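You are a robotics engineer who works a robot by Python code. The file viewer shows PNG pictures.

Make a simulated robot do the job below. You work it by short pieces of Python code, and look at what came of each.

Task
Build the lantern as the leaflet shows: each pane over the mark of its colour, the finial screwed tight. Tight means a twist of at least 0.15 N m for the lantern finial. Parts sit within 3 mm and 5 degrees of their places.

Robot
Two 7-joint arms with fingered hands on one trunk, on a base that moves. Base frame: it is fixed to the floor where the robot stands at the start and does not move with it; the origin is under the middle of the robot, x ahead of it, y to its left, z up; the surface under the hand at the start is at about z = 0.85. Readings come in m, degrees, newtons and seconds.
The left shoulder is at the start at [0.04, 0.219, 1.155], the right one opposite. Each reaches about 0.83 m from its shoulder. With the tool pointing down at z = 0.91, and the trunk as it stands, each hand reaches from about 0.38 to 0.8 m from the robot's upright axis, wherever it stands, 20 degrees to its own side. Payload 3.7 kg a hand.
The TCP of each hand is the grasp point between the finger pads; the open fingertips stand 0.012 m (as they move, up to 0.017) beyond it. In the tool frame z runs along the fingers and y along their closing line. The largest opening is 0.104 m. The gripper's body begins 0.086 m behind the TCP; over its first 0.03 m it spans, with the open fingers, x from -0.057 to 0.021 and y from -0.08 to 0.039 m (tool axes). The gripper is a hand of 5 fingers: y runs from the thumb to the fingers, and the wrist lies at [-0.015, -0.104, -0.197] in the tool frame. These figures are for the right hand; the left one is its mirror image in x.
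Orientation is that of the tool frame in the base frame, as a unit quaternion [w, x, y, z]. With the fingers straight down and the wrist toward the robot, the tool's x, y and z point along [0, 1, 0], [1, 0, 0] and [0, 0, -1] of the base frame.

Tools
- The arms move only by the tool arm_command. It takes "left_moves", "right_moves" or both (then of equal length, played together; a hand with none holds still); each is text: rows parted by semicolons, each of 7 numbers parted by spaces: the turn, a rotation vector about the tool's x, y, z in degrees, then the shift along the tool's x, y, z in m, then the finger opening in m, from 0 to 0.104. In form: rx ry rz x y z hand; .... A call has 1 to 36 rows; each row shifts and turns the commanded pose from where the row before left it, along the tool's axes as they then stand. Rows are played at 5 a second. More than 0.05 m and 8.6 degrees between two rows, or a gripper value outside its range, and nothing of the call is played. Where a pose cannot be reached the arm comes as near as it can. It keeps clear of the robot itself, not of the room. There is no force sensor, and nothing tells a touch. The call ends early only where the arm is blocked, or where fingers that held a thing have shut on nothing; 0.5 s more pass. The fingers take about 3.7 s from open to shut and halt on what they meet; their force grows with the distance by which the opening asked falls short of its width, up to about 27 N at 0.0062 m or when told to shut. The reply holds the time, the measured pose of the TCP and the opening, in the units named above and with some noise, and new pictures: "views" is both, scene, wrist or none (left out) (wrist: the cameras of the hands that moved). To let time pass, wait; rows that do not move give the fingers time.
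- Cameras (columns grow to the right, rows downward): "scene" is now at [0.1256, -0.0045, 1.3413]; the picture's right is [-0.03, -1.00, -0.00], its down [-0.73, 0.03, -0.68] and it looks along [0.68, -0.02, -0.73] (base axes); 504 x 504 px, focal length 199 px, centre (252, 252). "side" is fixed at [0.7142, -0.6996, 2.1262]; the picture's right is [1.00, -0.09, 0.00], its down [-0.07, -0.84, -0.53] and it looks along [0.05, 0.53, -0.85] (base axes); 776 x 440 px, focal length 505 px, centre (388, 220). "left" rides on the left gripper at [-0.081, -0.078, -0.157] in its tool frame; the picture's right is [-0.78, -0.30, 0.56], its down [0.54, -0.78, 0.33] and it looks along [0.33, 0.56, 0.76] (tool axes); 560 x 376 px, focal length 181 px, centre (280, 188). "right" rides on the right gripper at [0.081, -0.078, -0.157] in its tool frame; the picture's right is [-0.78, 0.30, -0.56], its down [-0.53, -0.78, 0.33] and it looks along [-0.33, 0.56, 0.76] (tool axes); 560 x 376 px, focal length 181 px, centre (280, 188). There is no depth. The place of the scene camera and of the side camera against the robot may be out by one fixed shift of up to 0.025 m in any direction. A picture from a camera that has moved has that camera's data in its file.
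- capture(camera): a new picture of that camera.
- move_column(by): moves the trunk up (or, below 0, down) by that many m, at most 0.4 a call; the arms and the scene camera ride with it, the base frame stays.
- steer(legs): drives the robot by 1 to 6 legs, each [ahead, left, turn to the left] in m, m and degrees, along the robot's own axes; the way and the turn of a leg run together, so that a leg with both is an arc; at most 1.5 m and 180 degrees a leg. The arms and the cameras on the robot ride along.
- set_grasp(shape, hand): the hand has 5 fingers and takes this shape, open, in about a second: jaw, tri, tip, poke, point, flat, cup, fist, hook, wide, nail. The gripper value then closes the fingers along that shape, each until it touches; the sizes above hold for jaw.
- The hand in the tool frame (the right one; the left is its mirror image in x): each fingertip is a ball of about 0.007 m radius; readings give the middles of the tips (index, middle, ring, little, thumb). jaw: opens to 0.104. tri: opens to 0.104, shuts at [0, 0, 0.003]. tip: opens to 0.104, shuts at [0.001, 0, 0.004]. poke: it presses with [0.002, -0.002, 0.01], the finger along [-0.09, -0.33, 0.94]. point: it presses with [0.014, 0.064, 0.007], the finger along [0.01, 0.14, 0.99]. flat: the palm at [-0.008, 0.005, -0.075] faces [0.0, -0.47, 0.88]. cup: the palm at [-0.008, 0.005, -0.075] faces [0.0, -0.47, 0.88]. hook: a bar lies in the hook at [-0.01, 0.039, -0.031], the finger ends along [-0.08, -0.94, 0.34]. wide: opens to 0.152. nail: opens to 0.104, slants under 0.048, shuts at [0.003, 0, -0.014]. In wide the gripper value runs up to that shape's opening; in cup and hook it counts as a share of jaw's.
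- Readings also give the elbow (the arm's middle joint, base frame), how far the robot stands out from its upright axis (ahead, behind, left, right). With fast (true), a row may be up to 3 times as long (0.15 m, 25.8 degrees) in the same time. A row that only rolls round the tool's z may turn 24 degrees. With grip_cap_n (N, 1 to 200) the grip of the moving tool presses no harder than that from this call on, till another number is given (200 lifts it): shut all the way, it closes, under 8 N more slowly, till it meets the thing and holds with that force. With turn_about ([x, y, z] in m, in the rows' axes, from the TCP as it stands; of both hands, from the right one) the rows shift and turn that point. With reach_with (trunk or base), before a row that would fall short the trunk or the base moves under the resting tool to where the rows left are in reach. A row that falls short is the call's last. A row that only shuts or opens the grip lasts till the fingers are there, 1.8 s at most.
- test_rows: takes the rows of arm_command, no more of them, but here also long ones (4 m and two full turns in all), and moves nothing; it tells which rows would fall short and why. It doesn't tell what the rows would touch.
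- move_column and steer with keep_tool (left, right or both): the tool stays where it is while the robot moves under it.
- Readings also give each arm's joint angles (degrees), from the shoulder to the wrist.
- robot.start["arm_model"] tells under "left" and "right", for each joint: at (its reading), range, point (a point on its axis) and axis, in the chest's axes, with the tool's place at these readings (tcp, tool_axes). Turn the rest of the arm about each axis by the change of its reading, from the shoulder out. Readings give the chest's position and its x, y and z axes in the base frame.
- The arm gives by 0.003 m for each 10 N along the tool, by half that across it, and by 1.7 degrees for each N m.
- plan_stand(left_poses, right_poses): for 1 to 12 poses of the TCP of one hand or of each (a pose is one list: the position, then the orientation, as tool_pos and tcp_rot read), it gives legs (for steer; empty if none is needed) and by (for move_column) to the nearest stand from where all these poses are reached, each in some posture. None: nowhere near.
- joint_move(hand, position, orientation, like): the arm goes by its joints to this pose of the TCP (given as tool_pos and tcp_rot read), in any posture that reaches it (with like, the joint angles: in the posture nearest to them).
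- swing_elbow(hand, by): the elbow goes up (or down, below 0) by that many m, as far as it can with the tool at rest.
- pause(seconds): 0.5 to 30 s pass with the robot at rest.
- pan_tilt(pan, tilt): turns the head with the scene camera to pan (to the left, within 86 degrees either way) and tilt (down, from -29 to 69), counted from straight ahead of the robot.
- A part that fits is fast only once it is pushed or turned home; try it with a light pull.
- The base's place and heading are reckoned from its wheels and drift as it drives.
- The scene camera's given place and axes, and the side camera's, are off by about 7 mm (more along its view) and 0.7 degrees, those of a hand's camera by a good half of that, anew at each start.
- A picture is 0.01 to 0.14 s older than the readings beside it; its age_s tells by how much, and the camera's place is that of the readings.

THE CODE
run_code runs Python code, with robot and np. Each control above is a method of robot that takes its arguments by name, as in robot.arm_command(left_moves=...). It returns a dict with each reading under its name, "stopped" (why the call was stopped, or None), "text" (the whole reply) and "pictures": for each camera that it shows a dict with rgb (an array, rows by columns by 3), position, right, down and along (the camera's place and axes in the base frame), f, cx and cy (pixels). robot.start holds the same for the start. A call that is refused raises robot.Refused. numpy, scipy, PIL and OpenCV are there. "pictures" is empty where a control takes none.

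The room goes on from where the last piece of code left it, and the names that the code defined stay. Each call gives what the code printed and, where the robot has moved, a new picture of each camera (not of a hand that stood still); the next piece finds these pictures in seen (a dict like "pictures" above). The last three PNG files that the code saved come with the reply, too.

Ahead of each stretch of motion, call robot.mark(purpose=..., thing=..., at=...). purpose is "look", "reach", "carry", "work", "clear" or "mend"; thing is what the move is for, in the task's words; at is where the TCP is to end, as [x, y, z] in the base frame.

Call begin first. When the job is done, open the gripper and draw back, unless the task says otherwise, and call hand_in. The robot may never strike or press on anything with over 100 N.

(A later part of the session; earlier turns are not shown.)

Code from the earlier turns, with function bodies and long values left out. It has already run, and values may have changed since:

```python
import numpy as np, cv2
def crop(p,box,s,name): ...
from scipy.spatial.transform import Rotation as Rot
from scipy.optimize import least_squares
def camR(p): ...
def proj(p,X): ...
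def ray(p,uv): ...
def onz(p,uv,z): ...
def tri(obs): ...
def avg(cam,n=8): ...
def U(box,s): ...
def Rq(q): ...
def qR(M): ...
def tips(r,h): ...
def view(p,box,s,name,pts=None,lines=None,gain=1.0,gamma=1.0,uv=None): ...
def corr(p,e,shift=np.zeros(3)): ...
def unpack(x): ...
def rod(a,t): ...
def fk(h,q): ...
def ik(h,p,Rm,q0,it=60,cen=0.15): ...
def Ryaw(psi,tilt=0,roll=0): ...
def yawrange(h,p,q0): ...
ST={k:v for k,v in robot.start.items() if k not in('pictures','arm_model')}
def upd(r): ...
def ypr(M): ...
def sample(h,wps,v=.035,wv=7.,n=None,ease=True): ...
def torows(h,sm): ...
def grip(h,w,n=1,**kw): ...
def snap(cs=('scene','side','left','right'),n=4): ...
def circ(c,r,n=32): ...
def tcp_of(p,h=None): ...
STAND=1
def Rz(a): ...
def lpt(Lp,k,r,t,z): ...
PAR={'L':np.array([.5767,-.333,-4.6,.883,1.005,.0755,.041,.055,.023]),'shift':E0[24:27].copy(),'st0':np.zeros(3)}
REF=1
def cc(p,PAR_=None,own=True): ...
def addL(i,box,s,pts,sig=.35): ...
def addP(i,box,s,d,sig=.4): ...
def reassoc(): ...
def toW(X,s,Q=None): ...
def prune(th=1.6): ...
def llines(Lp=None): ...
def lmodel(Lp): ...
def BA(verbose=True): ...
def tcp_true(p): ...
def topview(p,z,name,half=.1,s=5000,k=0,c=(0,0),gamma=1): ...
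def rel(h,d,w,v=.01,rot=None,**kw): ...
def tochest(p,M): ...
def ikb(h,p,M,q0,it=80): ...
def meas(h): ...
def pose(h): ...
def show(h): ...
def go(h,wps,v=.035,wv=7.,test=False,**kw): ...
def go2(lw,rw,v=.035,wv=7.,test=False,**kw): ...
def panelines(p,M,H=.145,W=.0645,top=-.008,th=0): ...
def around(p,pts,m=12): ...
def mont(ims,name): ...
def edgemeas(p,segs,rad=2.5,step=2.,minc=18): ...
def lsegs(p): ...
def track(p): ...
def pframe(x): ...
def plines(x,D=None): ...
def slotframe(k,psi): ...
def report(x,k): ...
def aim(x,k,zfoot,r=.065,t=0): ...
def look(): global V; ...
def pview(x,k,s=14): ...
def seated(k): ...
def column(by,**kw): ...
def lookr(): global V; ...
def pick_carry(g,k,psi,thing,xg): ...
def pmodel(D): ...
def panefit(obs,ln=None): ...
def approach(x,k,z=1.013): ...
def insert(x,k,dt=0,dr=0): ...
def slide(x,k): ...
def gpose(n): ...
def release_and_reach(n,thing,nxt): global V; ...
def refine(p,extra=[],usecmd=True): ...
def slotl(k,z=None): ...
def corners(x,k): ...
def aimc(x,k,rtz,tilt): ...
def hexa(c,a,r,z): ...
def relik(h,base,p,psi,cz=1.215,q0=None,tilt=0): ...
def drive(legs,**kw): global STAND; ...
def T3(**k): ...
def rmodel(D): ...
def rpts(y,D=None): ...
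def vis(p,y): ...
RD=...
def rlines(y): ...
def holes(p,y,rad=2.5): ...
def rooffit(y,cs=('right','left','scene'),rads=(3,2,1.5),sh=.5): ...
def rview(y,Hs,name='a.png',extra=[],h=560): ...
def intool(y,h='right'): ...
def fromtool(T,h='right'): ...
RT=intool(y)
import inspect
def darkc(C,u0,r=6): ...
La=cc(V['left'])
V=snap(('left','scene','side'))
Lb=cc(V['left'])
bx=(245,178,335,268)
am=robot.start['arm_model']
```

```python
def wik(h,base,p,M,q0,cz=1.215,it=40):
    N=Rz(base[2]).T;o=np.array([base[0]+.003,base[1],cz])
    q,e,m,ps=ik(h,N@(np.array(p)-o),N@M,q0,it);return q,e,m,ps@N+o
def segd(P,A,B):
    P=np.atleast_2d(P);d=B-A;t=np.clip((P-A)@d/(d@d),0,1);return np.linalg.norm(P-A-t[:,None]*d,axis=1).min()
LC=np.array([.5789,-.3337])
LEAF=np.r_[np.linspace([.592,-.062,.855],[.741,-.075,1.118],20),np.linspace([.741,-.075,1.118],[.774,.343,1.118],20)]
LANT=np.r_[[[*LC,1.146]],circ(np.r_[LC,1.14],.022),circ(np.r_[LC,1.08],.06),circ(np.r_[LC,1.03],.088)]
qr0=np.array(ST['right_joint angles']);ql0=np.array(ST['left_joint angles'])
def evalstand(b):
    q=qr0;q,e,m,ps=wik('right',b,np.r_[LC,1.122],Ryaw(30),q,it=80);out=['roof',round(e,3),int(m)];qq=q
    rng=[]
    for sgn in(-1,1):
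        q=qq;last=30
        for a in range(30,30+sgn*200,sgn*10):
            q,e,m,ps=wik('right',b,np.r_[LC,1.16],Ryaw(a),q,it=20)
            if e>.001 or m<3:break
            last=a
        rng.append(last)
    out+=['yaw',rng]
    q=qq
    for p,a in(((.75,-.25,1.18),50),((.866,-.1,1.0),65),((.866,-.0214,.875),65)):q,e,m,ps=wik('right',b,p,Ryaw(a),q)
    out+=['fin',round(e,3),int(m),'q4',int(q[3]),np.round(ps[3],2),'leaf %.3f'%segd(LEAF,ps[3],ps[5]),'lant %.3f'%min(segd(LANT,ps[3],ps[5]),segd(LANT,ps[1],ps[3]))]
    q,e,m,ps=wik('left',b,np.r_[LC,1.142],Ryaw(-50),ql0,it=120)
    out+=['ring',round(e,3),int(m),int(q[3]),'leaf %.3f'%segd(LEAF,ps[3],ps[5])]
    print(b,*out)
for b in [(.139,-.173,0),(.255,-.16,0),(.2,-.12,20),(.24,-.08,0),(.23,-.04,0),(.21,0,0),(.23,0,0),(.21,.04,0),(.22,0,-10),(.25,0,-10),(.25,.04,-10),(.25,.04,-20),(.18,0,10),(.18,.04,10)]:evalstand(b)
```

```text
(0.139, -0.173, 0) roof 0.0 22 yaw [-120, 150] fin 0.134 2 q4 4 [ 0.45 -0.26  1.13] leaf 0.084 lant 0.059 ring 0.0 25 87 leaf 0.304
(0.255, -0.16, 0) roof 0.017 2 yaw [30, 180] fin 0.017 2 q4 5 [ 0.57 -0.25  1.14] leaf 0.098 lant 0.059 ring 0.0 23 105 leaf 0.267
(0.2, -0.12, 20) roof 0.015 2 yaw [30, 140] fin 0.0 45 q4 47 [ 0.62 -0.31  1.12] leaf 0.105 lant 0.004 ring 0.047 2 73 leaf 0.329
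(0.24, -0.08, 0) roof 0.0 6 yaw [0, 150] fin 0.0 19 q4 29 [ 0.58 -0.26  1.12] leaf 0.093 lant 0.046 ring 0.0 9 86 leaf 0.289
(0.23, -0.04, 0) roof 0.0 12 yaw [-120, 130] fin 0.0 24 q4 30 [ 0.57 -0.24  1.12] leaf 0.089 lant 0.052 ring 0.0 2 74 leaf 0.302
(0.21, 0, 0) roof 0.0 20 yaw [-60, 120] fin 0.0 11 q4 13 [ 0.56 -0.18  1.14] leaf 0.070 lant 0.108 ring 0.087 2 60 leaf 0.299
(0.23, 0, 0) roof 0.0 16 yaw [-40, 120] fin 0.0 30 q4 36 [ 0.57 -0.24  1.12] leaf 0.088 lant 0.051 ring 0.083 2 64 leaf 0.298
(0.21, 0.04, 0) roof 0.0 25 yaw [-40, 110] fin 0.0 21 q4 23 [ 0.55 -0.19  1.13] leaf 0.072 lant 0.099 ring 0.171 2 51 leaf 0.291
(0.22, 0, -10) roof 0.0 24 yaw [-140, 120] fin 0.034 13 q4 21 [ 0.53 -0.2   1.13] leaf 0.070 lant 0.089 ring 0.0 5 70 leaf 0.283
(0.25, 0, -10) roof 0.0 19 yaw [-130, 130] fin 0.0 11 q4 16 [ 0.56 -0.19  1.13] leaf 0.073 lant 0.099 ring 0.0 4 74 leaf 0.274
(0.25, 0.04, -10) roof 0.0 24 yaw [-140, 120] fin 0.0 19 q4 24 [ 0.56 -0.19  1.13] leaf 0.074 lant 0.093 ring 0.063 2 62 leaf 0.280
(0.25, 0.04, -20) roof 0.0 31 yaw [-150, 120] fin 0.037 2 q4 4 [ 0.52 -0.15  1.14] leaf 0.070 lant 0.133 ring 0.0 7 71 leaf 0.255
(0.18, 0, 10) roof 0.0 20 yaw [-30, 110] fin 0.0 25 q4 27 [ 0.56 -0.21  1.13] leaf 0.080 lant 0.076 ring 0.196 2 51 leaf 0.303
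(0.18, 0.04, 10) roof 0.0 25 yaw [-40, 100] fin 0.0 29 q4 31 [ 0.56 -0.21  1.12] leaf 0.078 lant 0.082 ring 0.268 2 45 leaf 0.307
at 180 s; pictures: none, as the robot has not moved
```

```python
for b in [(.25,0,-10),(.26,0,-12),(.26,-.02,-10),(.265,0,-14),(.245,-.02,-6),(.27,0.01,-15)]:
    evalstand(b)
    for a in(-40,-60,-80,-100):
        q=ql0
        for f in np.linspace(0,1,5):q,e,m,ps=wik('left',b,np.array([.7,.2,1.19])*(1-f)+f*np.r_[LC,1.142],Ryaw(-45*(1-f)+a*f),q)
        print('    ',a,round(e,3),int(m),np.round(q),np.round(ps[3],2))
sd=cc(V['side'])
bx=(90,0,330,340)
ln=[[[x,y_,z] for y_ in(.22,.53)] for x,z in((.33,.853),(.33,1.0),(.33,1.2))]+[[[.41,-.16,.853],[.46,.5,.853]]]
view(sd,bx,4,'a.png',lines=ln,gamma=.7)
print(robot.start['stands out'])
```

```text
(0.25, 0, -10) roof 0.0 19 yaw [-130, 130] fin 0.0 11 q4 16 [ 0.56 -0.19  1.13] leaf 0.073 lant 0.099 ring 0.0 4 74 leaf 0.274
     -40 0.003 2 [114. -21. -89.  73.  80. -74.  69.] [0.56 0.03 1.34]
     -60 0.0 6 [109. -17. -86.  75.  82. -67.  47.] [0.58 0.05 1.32]
     -80 0.0 8 [104. -15. -82.  71.  90. -63.  20.] [0.6  0.06 1.29]
     -100 0.0 6 [101. -16. -79.  63. 102. -65. -10.] [0.6  0.05 1.28]
(0.26, 0, -12) roof 0.0 18 yaw [-130, 130] fin 0.0 11 q4 20 [ 0.56 -0.2   1.13] leaf 0.076 lant 0.088 ring 0.0 6 77 leaf 0.267
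     -40 0.0 3 [115. -20. -89.  76.  80. -75.  72.] [0.58 0.03 1.34]
     -60 0.0 8 [110. -15. -86.  78.  81. -68.  51.] [0.6  0.05 1.32]
     -80 0.0 10 [104. -13. -82.  75.  88. -64.  24.] [0.61 0.06 1.3 ]
     -100 0.0 9 [101. -14. -79.  67. 100. -65.  -6.] [0.62 0.05 1.28]
(0.26, -0.02, -10) roof 0.0 15 yaw [-130, 130] fin 0.0 13 q4 25 [ 0.57 -0.22  1.13] leaf 0.083 lant 0.067 ring 0.0 7 81 leaf 0.268
     -40 0.0 5 [115. -18. -89.  80.  80. -75.  73.] [0.58 0.03 1.34]
     -60 0.0 9 [110. -13. -86.  82.  81. -68.  51.] [0.6  0.05 1.32]
     -80 0.0 11 [104. -11. -82.  79.  88. -64.  24.] [0.62 0.06 1.29]
     -100 0.0 10 [100. -12. -78.  71. 100. -65.  -5.] [0.62 0.05 1.27]
(0.265, 0, -14) roof 0.0 19 yaw [-130, 130] fin 0.0 7 q4 15 [ 0.56 -0.19  1.13] leaf 0.072 lant 0.101 ring 0.0 7 79 leaf 0.261
     -40 0.0 5 [115. -18. -90.  78.  80. -76.  75.] [0.59 0.03 1.34]
     -60 0.0 10 [110. -13. -86.  80.  80. -69.  53.] [0.61 0.05 1.32]
     -80 0.0 12 [104. -11. -82.  78.  87. -64.  27.] [0.63 0.06 1.29]
     -100 0.0 11 [100. -11. -78.  70.  98. -65.  -3.] [0.63 0.05 1.27]
(0.245, -0.02, -6) roof 0.0 15 yaw [-120, 130] fin 0.0 18 q4 26 [ 0.57 -0.23  1.12] leaf 0.084 lant 0.066 ring 0.0 4 76 leaf 0.283
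     -40 0.003 2 [115. -21. -88.  75.  80. -73.  68.] [0.55 0.04 1.34]
     -60 0.0 6 [109. -17. -85.  76.  83. -66.  45.] [0.57 0.05 1.32]
     -80 0.0 7 [105. -15. -82.  72.  92. -62.  18.] [0.59 0.06 1.29]
     -100 0.0 5 [101. -17. -79.  64. 104. -65. -12.] [0.58 0.05 1.28]
(0.27, 0.01, -15) roof 0.0 20 yaw [-130, 130] fin 0.0 9 q4 20 [ 0.56 -0.2   1.13] leaf 0.075 lant 0.091 ring 0.0 6 78 leaf 0.260
     -40 0.0 4 [115. -19. -90.  76.  80. -76.  75.] [0.59 0.03 1.34]
     -60 0.0 9 [110. -14. -86.  79.  80. -69.  54.] [0.62 0.05 1.32]
     -80 0.0 11 [105. -11. -83.  76.  87. -64.  27.] [0.63 0.06 1.3 ]
     -100 0.0 10 [100. -12. -79.  69.  98. -65.  -2.] [0.63 0.05 1.28]
[0.653, 0.348, 0.429, 0.537]
at 180 s; pictures: a.png
```

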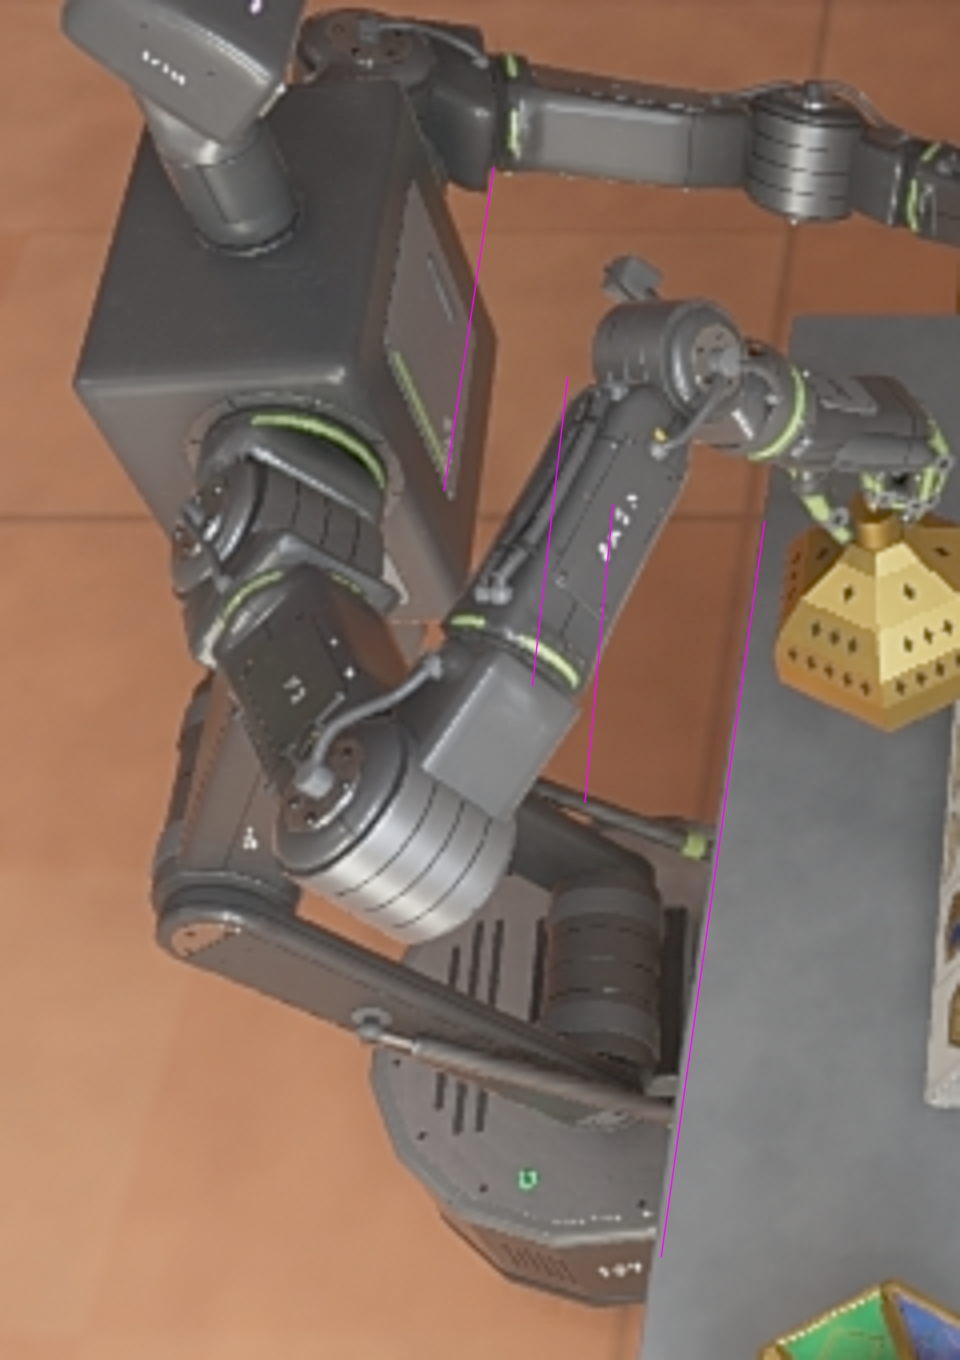

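```python
lw=[((.85,.475,1.04),Ryaw(-41),.034),((.76,.525,1.17),Ryaw(-46),.034),((.64,.535,1.19),Ryaw(-50),.034)]
t=go('left',lw,v=.03,test=True);print(t)
def leg(a,b):
    d=np.radians(b[2]-a[2]);v=Rz(-(a[2]+b[2])/2)@np.array([b[0]-a[0],b[1]-a[1],0])
    k=1 if abs(d)<1e-6 else (d/2)/np.sin(d/2)
    return [round(float(v[0]*k),4),round(float(v[1]*k),4),round(float(b[2]-a[2]),2)]
b0=ST['robot x, y, heading'];b1=(.19,.08,-5);b2=(.262,.008,-12)
legs=[leg(b0,b1),leg(b1,b2)];print(legs)
if t.startswith('every'):
    go('left',lw,v=.03)
    V=snap(('left',));print(darkc(V['left'],(288,222),7))
    robot.mark(purpose='carry',thing='roof',at=[.579,-.33,1.122])
    drive(legs)
    V=snap()
    print(darkc(V['left'],(288,222),7))
```

```text
every row is in reach
left fingertips at the last pose, as now bent (base frame): [[0.649, 0.509, 1.186], [0.662, 0.522, 1.187], [0.656, 0.554, 1.255], [0.664, 0.564, 1.26], [0.622, 0.556, 1.187]]
[[0.0008, -0.2982, -5.9], [0.0819, -0.0606, -7.0]]
left [0.6391 0.5339 1.1904] err mm [-0.9 -1.1  0.4] ypr [-50.16   0.09  -0.05] w 0.0387 q [88.6, 49.1, -53.6, 109.4, 94.6, -87.1, 10.6] t 184.5
[287.6804 222.7321]
 [0.2577, 0.0039, -12.6]
left [0.7258 0.0573 1.1908]  ypr [-63.33   0.2   -0.02] w 0.0387 q [88.7, 49.1, -53.6, 109.3, 94.7, -87.2, 10.6] t 188.0
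right [ 0.612  -0.2507  1.1735]  ypr [16.88 -0.03  0.29] w 0.0218 q [127.0, 62.8, -98.5, 126.3, 96.4, -69.5, 37.6] t 188.0
[287.572  223.0052]
at 188 s; pictures: scene, right, left, side
```

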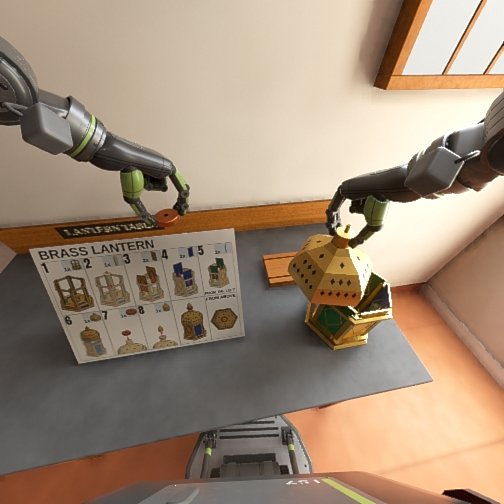

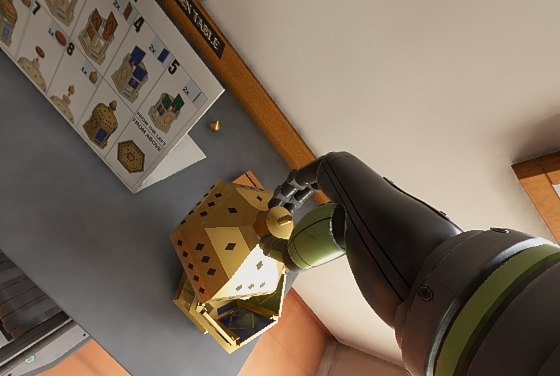

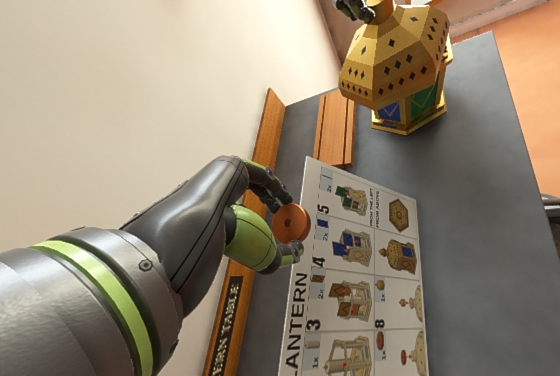

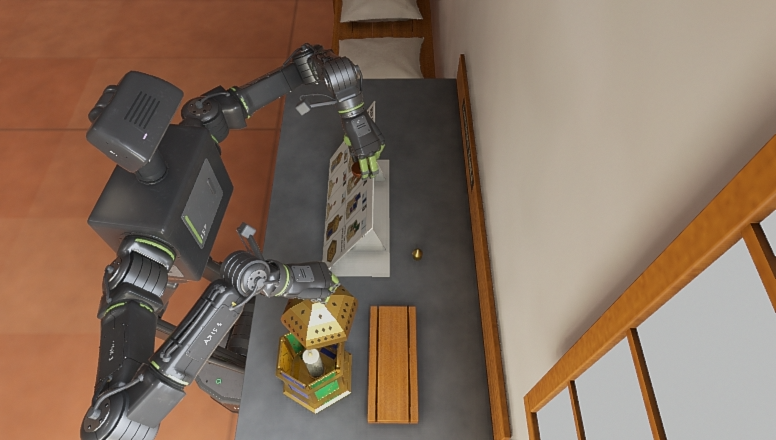

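```python
print(PAR['L'],STAND,REF,PAR['st3'])
y=fromtool(RT,'right'); y,Hs=rooffit(y,('right','scene','left'))
Lc=np.r_[LC,.96]
ims=[]
for c,m,s_ in(('scene',55,8),('right',55,8),('left',55,8),('side',55,8)):
    C=cc(V[c]);bx=around(C,[Lc],m);print(c,bx);ims.append(view(C,bx,s_,None,lines=llines()+rlines(y),gamma=.7))
mont(ims[:2],'a.png');mont(ims[2:],'b.png')
```

```text
[ 0.5789 -0.3337 -4.2895  0.8805  1.0042  0.0759  0.0443  0.0573  0.0215] 3 1 [0. 0. 0.]
roof [ 0.61   -0.2508  1.1809] ypr [-19.5008  -0.3743  -0.5109] {'right': 27, 'scene': 24, 'left': 26} mad 0.08581835377160348 shifts [-0.3617  0.0038  0.4675  0.367  -0.667   0.6259]
scene (295, 244, 405, 354)
right (181, 232, 291, 342)
left (349, 18, 459, 128)
side (258, 306, 368, 416)
at 188 s; pictures: a.png, b.png
```

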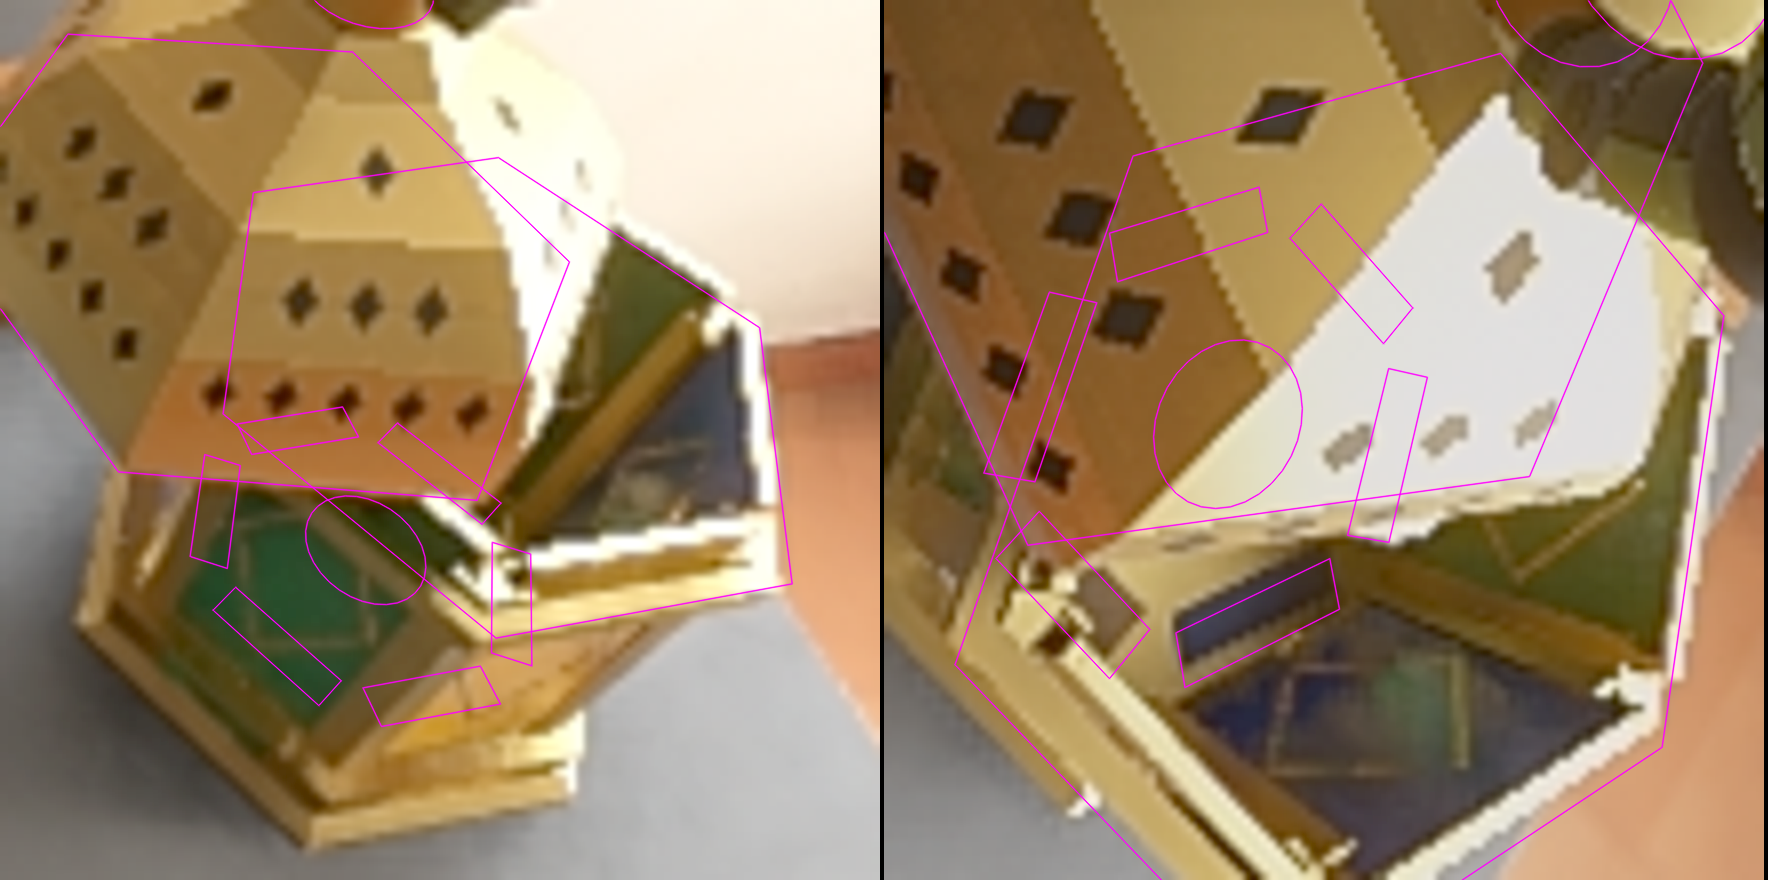

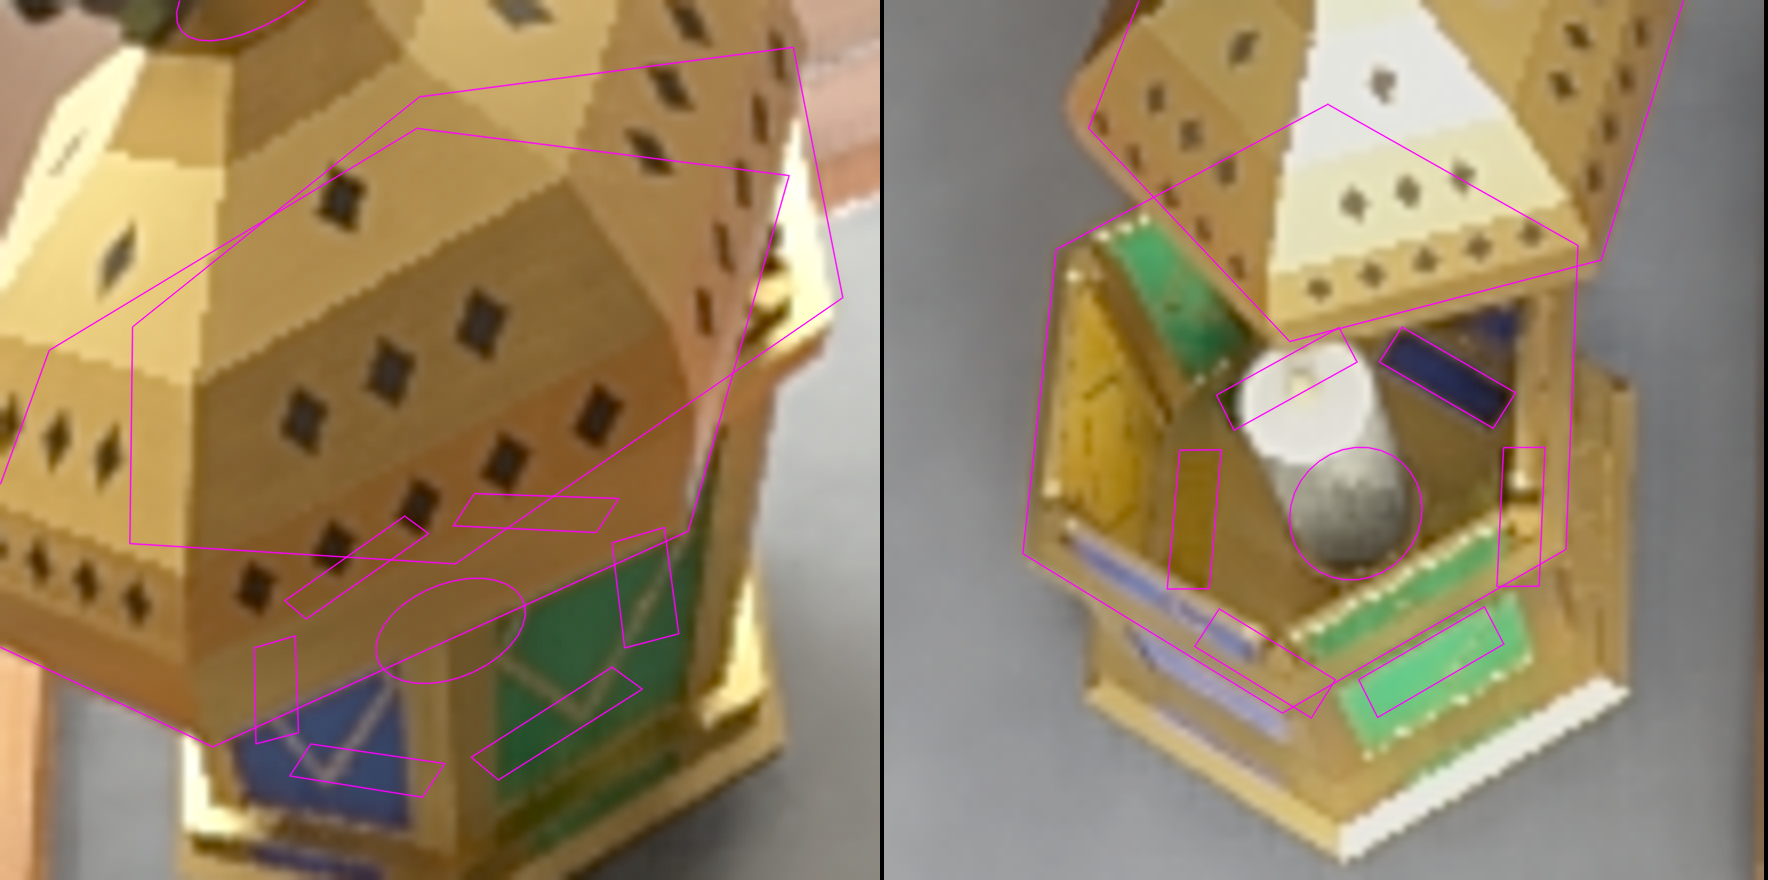

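```python
L0=PAR['L'].copy()
def hc(Lp,k,ap,z): return lpt(Lp,k,ap,ap*np.tan(np.pi/6),z)
def nearest(C,uv,Lp,ap,z):
    d=[np.linalg.norm(proj(C,hc(Lp,k,ap,z))[0]-uv) for k in range(6)];return int(np.argmin(d))
Us=U((295,244),8);Ur=U((181,232),8);Ul=U((349,18),8);Ud=U((258,306),8)
ob=[('scene','r',Us(492,643)),('scene','r',Us(778,585)),('scene','t',Us(313,820)),('scene','b',Us(310,851)),('scene','t',Us(577,768)),('scene','b',Us(572,797)),('scene','b',Us(77,623)),
('right','r',Ur(66,645)),('right','r',Ur(776,722)),('right','r',Ur(836,290)),('left','b',Ul(787,742)),('left','r',Ul(830,318)),
('side','b',Ud(459,860)),('side','t',Ud(457,828)),('side','b',Ud(745,694)),('side','b',Ud(201,698)),('side','t',Ud(201,668)),('side','t',Ud(750,375))]
Cs={c:cc(V[c]) for c in V}
ks=[nearest(Cs[c],np.array(u),L0,.078,{'r':1.004,'t':.865,'b':.853}[t]) for c,t,u in ob]
def res(v):
    o=[]
    for (c,t,u),k in zip(ob,ks):
        Lp=L0 if c=='side' else v[:3]
        ap,z={'r':(L0[5],L0[4]),'t':(v[3],v[4]),'b':(v[3],v[5])}[t]
        o.append(proj(Cs[c],hc(Lp,k,ap,z))[0]-u)
    return np.ravel(o)
s=least_squares(res,np.r_[L0[:3],.08,.865,.853],x_scale=[.001,.001,.5,.001,.001,.001]);print(s.x,np.round(s.fun.reshape(-1,2),1).tolist())
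L3=L0.copy();L3[:3]=s.x[:3];PL=s.x[3:]
# roof seen by side camera, old frame
def toold(yy):
    d=L0[2]-L3[2];p=Rz(d)@(yy[:3]-np.r_[L3[:2],0])+np.r_[L0[:2],0]
    return np.r_[p,(Rot.from_matrix(Rz(d))*Rot.from_rotvec(yy[3:])).as_rotvec()]
yo=toold(y);h=holes(Cs['side'],yo,2)
print(len(h),np.median(proj(Cs['side'],rpts(yo)[[a[0] for a in h]])-[a[1] for a in h],0))
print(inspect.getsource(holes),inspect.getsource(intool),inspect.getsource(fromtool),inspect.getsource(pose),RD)
```

```text
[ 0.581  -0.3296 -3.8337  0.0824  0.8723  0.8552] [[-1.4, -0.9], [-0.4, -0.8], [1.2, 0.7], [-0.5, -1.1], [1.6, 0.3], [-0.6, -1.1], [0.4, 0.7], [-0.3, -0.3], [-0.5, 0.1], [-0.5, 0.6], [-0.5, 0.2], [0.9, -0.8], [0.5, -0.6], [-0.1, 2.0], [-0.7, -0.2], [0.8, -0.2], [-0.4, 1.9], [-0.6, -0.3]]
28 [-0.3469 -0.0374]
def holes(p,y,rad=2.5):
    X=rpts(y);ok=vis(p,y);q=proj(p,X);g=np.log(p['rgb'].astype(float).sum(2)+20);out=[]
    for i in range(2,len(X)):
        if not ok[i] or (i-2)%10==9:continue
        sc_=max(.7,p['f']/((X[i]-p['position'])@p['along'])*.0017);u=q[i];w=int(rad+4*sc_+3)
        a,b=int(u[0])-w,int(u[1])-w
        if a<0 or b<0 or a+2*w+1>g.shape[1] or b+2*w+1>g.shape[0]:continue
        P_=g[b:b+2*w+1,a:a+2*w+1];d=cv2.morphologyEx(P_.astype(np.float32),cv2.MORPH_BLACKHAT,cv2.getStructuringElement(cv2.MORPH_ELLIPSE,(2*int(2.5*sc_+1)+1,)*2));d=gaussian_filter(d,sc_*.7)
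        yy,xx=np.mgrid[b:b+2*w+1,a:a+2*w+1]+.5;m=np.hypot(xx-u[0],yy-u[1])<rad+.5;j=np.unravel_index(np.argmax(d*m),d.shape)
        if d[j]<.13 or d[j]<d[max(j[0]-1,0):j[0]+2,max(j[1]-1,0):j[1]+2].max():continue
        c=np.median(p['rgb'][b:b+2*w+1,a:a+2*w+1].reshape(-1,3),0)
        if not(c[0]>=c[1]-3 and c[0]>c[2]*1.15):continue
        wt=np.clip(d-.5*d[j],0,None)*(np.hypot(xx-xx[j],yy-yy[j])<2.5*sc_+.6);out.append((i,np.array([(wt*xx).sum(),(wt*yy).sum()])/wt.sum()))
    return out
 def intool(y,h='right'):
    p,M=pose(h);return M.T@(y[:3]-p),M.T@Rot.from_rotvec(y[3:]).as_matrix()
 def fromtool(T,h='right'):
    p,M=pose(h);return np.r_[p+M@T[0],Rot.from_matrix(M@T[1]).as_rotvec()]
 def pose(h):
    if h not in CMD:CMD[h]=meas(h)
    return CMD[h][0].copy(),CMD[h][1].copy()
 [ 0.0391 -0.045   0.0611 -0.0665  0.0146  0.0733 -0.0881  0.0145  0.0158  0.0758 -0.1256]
at 188 s; pictures: none, as the robot has not moved
```

```python
RT=intool(y,'right')
def roofto(z,Lp=None,d=(0,0)):
    Lp=L3 if Lp is None else Lp
    M=Rz(Lp[2])@RT[1].T;return np.r_[Lp[:2]+d,z]-M@RT[0],M
p,M=roofto(1.157);print(p,ypr(M))
M=Ryaw(ypr(M)[0])
rw=[(p+[.004,.012,.02],M,.018),(p,M,.018,.008)]
t=go('right',rw,v=.018,test=True);print(t)
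if t.startswith('every'):
    go('right',rw,v=.018,wv=4)
    V=snap()
    y=fromtool(RT,'right'); y,Hs=rooffit(y,('right','scene','left'))
    def lan(Lp): return [hexa(Lp[:2],Lp[2],L0[5],L0[4]),hexa(Lp[:2],Lp[2],PL[0],PL[2])]
    def look4(m=50,s_=9,z=1.0,lines=True):
        ims=[]
        for c in('scene','right','left','side'):
            C=cc(V[c]);bx=around(C,[np.r_[LC,z]],m);print(c,bx);ims.append(view(C,bx,s_,None,lines=(lan(L0)+rlines(toold(y)) if c=='side' else lan(L3)+rlines(y)) if lines else None,gamma=.8))
        mont(ims[:2],'a.png');mont(ims[2:],'b.png')
    look4()
```

```text
[ 0.5828 -0.3289  1.1496] [32.5524 -0.0319  0.9196]
every row is in reach
right fingertips at the last pose, as now bent (base frame): [[0.592, -0.31, 1.146], [0.601, -0.325, 1.146], [0.591, -0.35, 1.216], [0.598, -0.36, 1.22], [0.563, -0.337, 1.147]]
right [ 0.5819 -0.3265  1.1497] err mm [-1.   2.4  0.1] ypr [32.29  0.16  0.01] w 0.022 q [120.6, 78.6, -96.1, 121.7, 107.6, -70.0, 0.8] t 190.8
roof [ 0.5802 -0.3278  1.1569] ypr [-1.6239 -0.0783 -0.5978] {'right': 25, 'scene': 29, 'left': 23} mad 0.08616439627371354 shifts [-0.5978  0.0924  0.0046  0.068  -0.7058  0.0484]
scene (306, 240, 406, 340)
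right (179, 193, 279, 293)
left (352, 9, 452, 109)
side (260, 306, 360, 406)
at 191 s; pictures: scene, right, side, a.png, b.png
```

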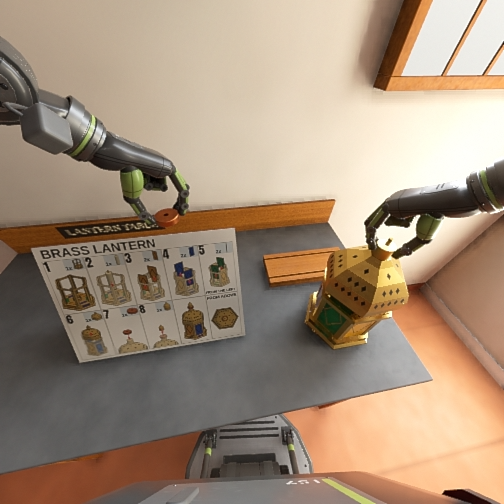

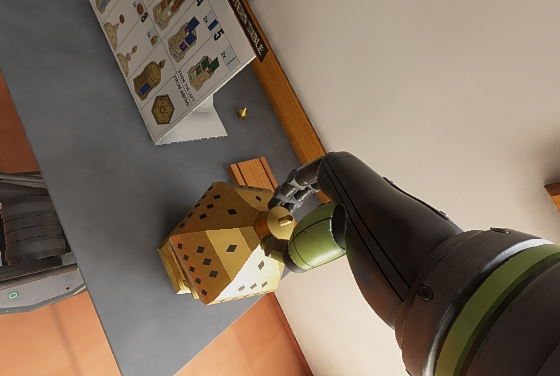

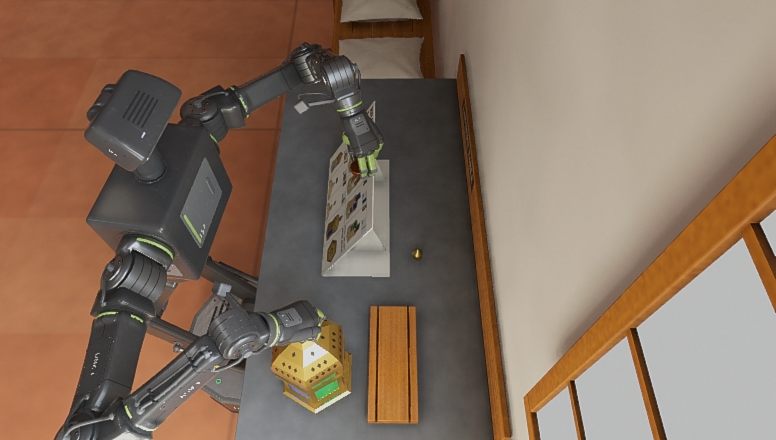

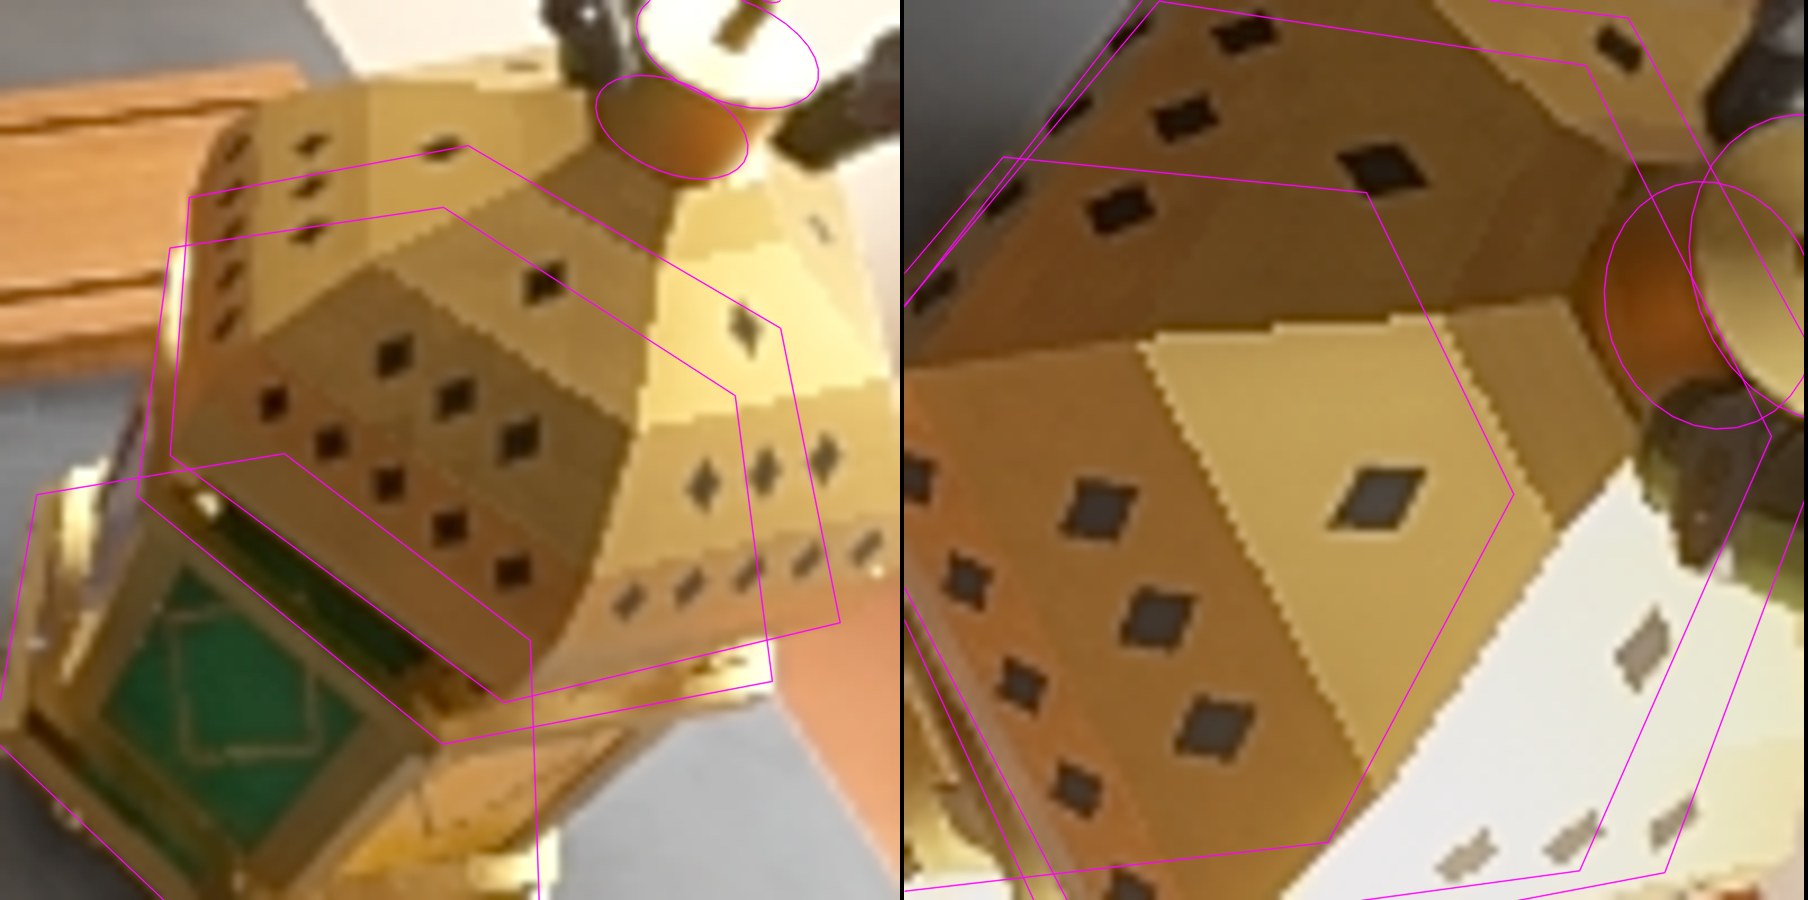

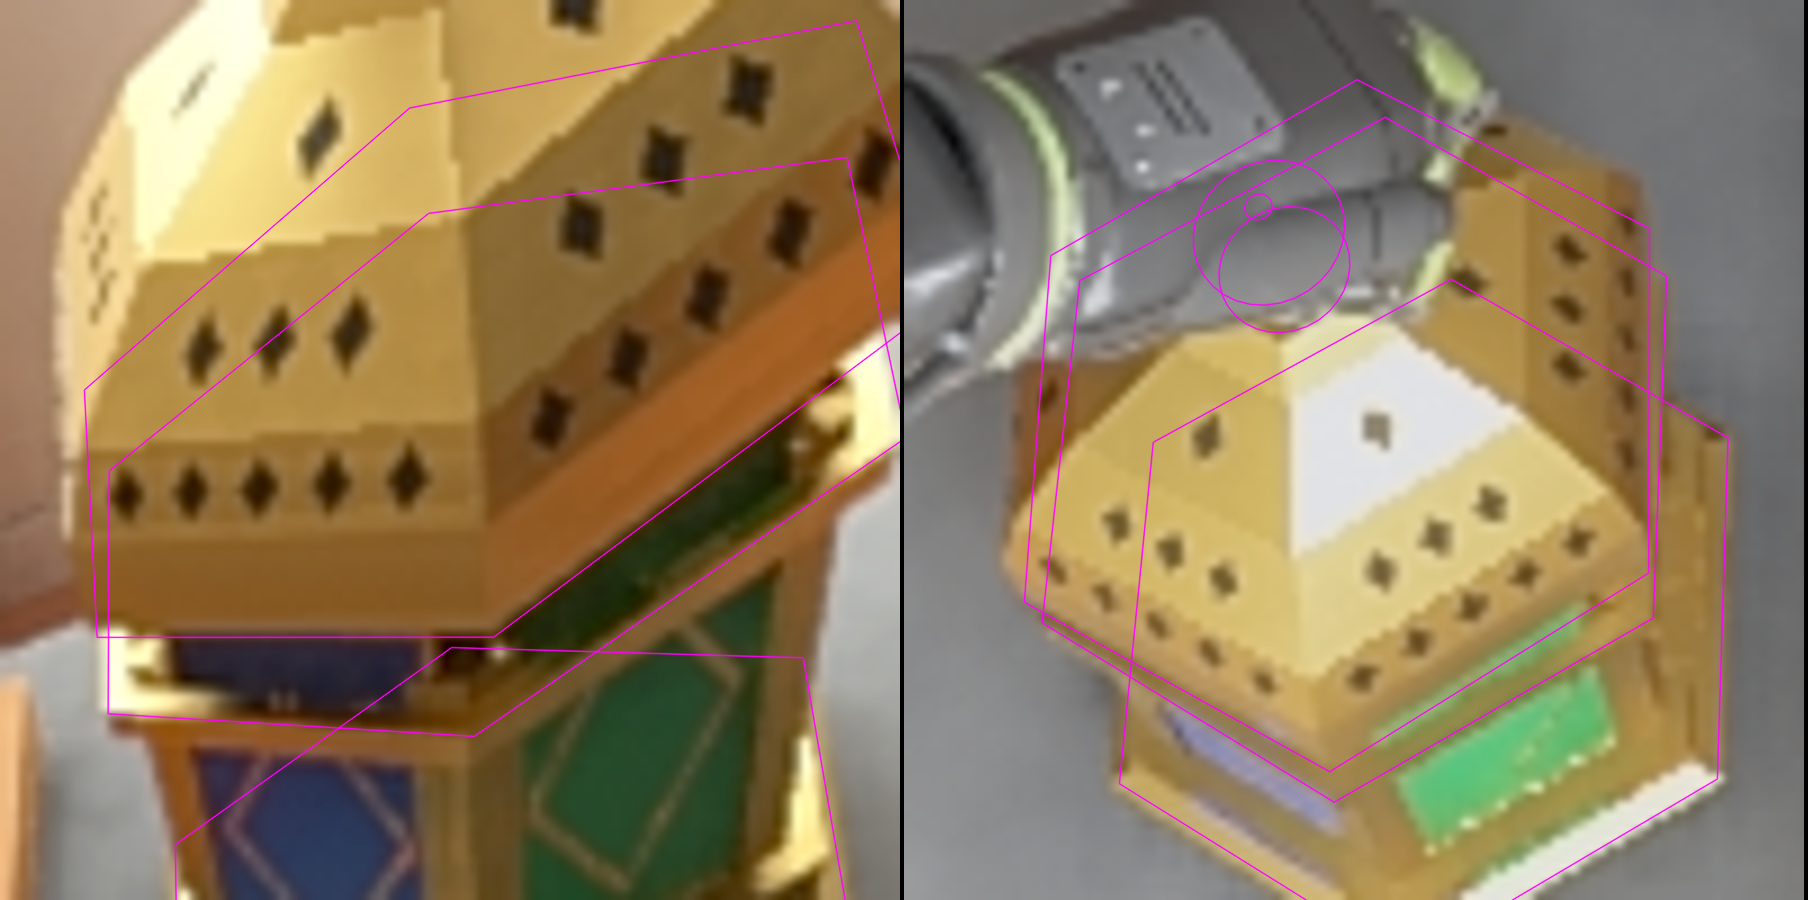

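```python
V=snap()
def relfit(y,cs=('scene','left','side'),show_=True):
    Cs={c:cc(V[c]) for c in cs}
    Hh={c:holes(Cs[c],toold(y) if c=='side' else y,2) for c in cs}
    def res(v):
        o=[]
        for i,c in enumerate(cs):
            X=rpts(toold(v[:6]) if c=='side' else v[:6]);h=Hh[c]
            o.append((proj(Cs[c],X[[a[0] for a in h]])-[a[1] for a in h]+v[6+2*i:8+2*i]).ravel()/.3)
        return np.concatenate(o+[v[6:]/.5])
    s=least_squares(res,np.r_[y,np.zeros(2*len(cs))],x_scale=np.r_[[.001]*3,[.01]*3,[.3]*2*len(cs)],loss='cauchy',f_scale=1.5);y=s.x[:6]
    R_=Rot.from_rotvec(y[3:]);b=y[:3]+R_.apply([0,0,RD[10]])
    print(cs,'neck',y[:3],'skirt',b,'ypr',R_.as_euler('ZYX',degrees=True),[len(h) for h in Hh.values()],s.x[6:]);return y
y=relfit(y,('scene','left','side','right'));relfit(y,('scene','left','right'));relfit(y,('scene','side'));print(L3[:3])
# frame's ring edges
for c in('scene','left'):
    C=cc(V[c])
    for k in range(6):
        n_=Rz(L3[2]+60*k)@[1,0,0]
        if (C['position']-np.r_[L3[:2],0])@n_<.12:continue
        E=edgemeas(C,[(lpt(L3,k,L0[5],-.04,L0[4]),lpt(L3,k,L0[5],.04,L0[4]),'e')],1.5,minc=8)
        print(c,k,[round(float((u-proj(C,X)[0])@nn),1) for X,u,nn in E],E[0][2] if E else '')
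```

```text
('scene', 'left', 'side', 'right') neck [ 0.5802 -0.3277  1.1569] skirt [ 0.5804 -0.3285  1.0313] ypr [-1.4837 -0.1333 -0.3733] [29, 23, 30, 28] [ 0.1432  0.0716 -0.7441  0.0208  0.1362 -0.7912 -0.5088  0.4047]
('scene', 'left', 'right') neck [ 0.5802 -0.328   1.1567] skirt [ 0.5802 -0.329   1.031 ] ypr [-1.5998 -0.008  -0.49  ] [29, 23, 27] [-0.0161  0.0135 -0.7588  0.0341 -0.5424  0.0249]
('scene', 'side') neck [ 0.5799 -0.3264  1.1579] skirt [ 0.5805 -0.3273  1.0323] ypr [-1.4022 -0.2909 -0.393 ] [29, 30] [ 0.4065  0.177   0.2118 -0.0717]
[ 0.581  -0.3296 -3.8337]
scene 1 [-0.4, -0.4, -0.9, -0.7, -0.8, -1.1, 0.9, -0.2, 0.5, -0.9, -0.6] [-0.9912 -0.1325]
scene 2 [-0.3, -0.2, -0.2, -0.3, -0.2, -0.1, -0.1, -0.2, -0.2, -0.1, -0.0, -0.1, -0.1, 0.0, 0.0, 0.0, 0.1, 0.2, -0.8] [-0.6308  0.7759]
scene 3 [0.4, 0.6, 0.6, 0.5, 0.6, 0.6, 0.9, 0.9, 0.9] [0.1873 0.9823]
left 1 [-0.1, -0.1, -0.3, -0.2, -0.2, -0.4, -0.5, -0.4, -0.4, -0.5, -0.3, -0.2, -0.2, -0.3, -0.3, -0.4, -0.3] [-0.0616  0.9981]
left 2 [-0.3, -0.4, -0.6, -0.7, -0.7, -0.7, -0.8, -0.7, -0.7, -0.7, -0.7, -0.8, -0.6, -0.5, -0.6, -0.5, -0.6, -0.6, -0.6, -0.5, -0.6, -1.2, -0.1, -0.0, -0.0] [0.569  0.8223]
at 191 s; pictures: none, as the robot has not moved
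```

```python
p,M=pose('right');M2=Rz(-2.2)@M
go('right',[(p+[0,-.0015,-.006],M2,.018),(p+[0,-.0015,-.0225],M2,.018)],v=.004,wv=1.2)
V=snap()
y0=y.copy();y0[:3]+=[0,-.0015,-.0225];y0[5]-=np.radians(2.2)
y=relfit(y0,('scene','left','side','right'))
look4(lines=False)
```

```text
right [ 0.5823 -0.327   1.1286] err mm [-0.5  3.4  1.5] ypr [30.53  0.18  0.23] w 0.022 q [118.1, 80.1, -97.3, 123.9, 104.1, -67.3, 2.7] t 192.7
('scene', 'left', 'side', 'right') neck [ 0.5803 -0.328   1.1362] skirt [ 0.5801 -0.3289  1.0106] ypr [-3.3109  0.0678 -0.4206] [29, 26, 29, 27] [ 0.1971  0.4384 -0.6153  0.3729  0.1447 -0.4789 -0.351   0.048 ]
scene (306, 240, 406, 340)
right (184, 192, 284, 292)
left (352, 9, 452, 109)
side (260, 306, 360, 406)
at 193 s; pictures: scene, right, side, a.png, b.png
```

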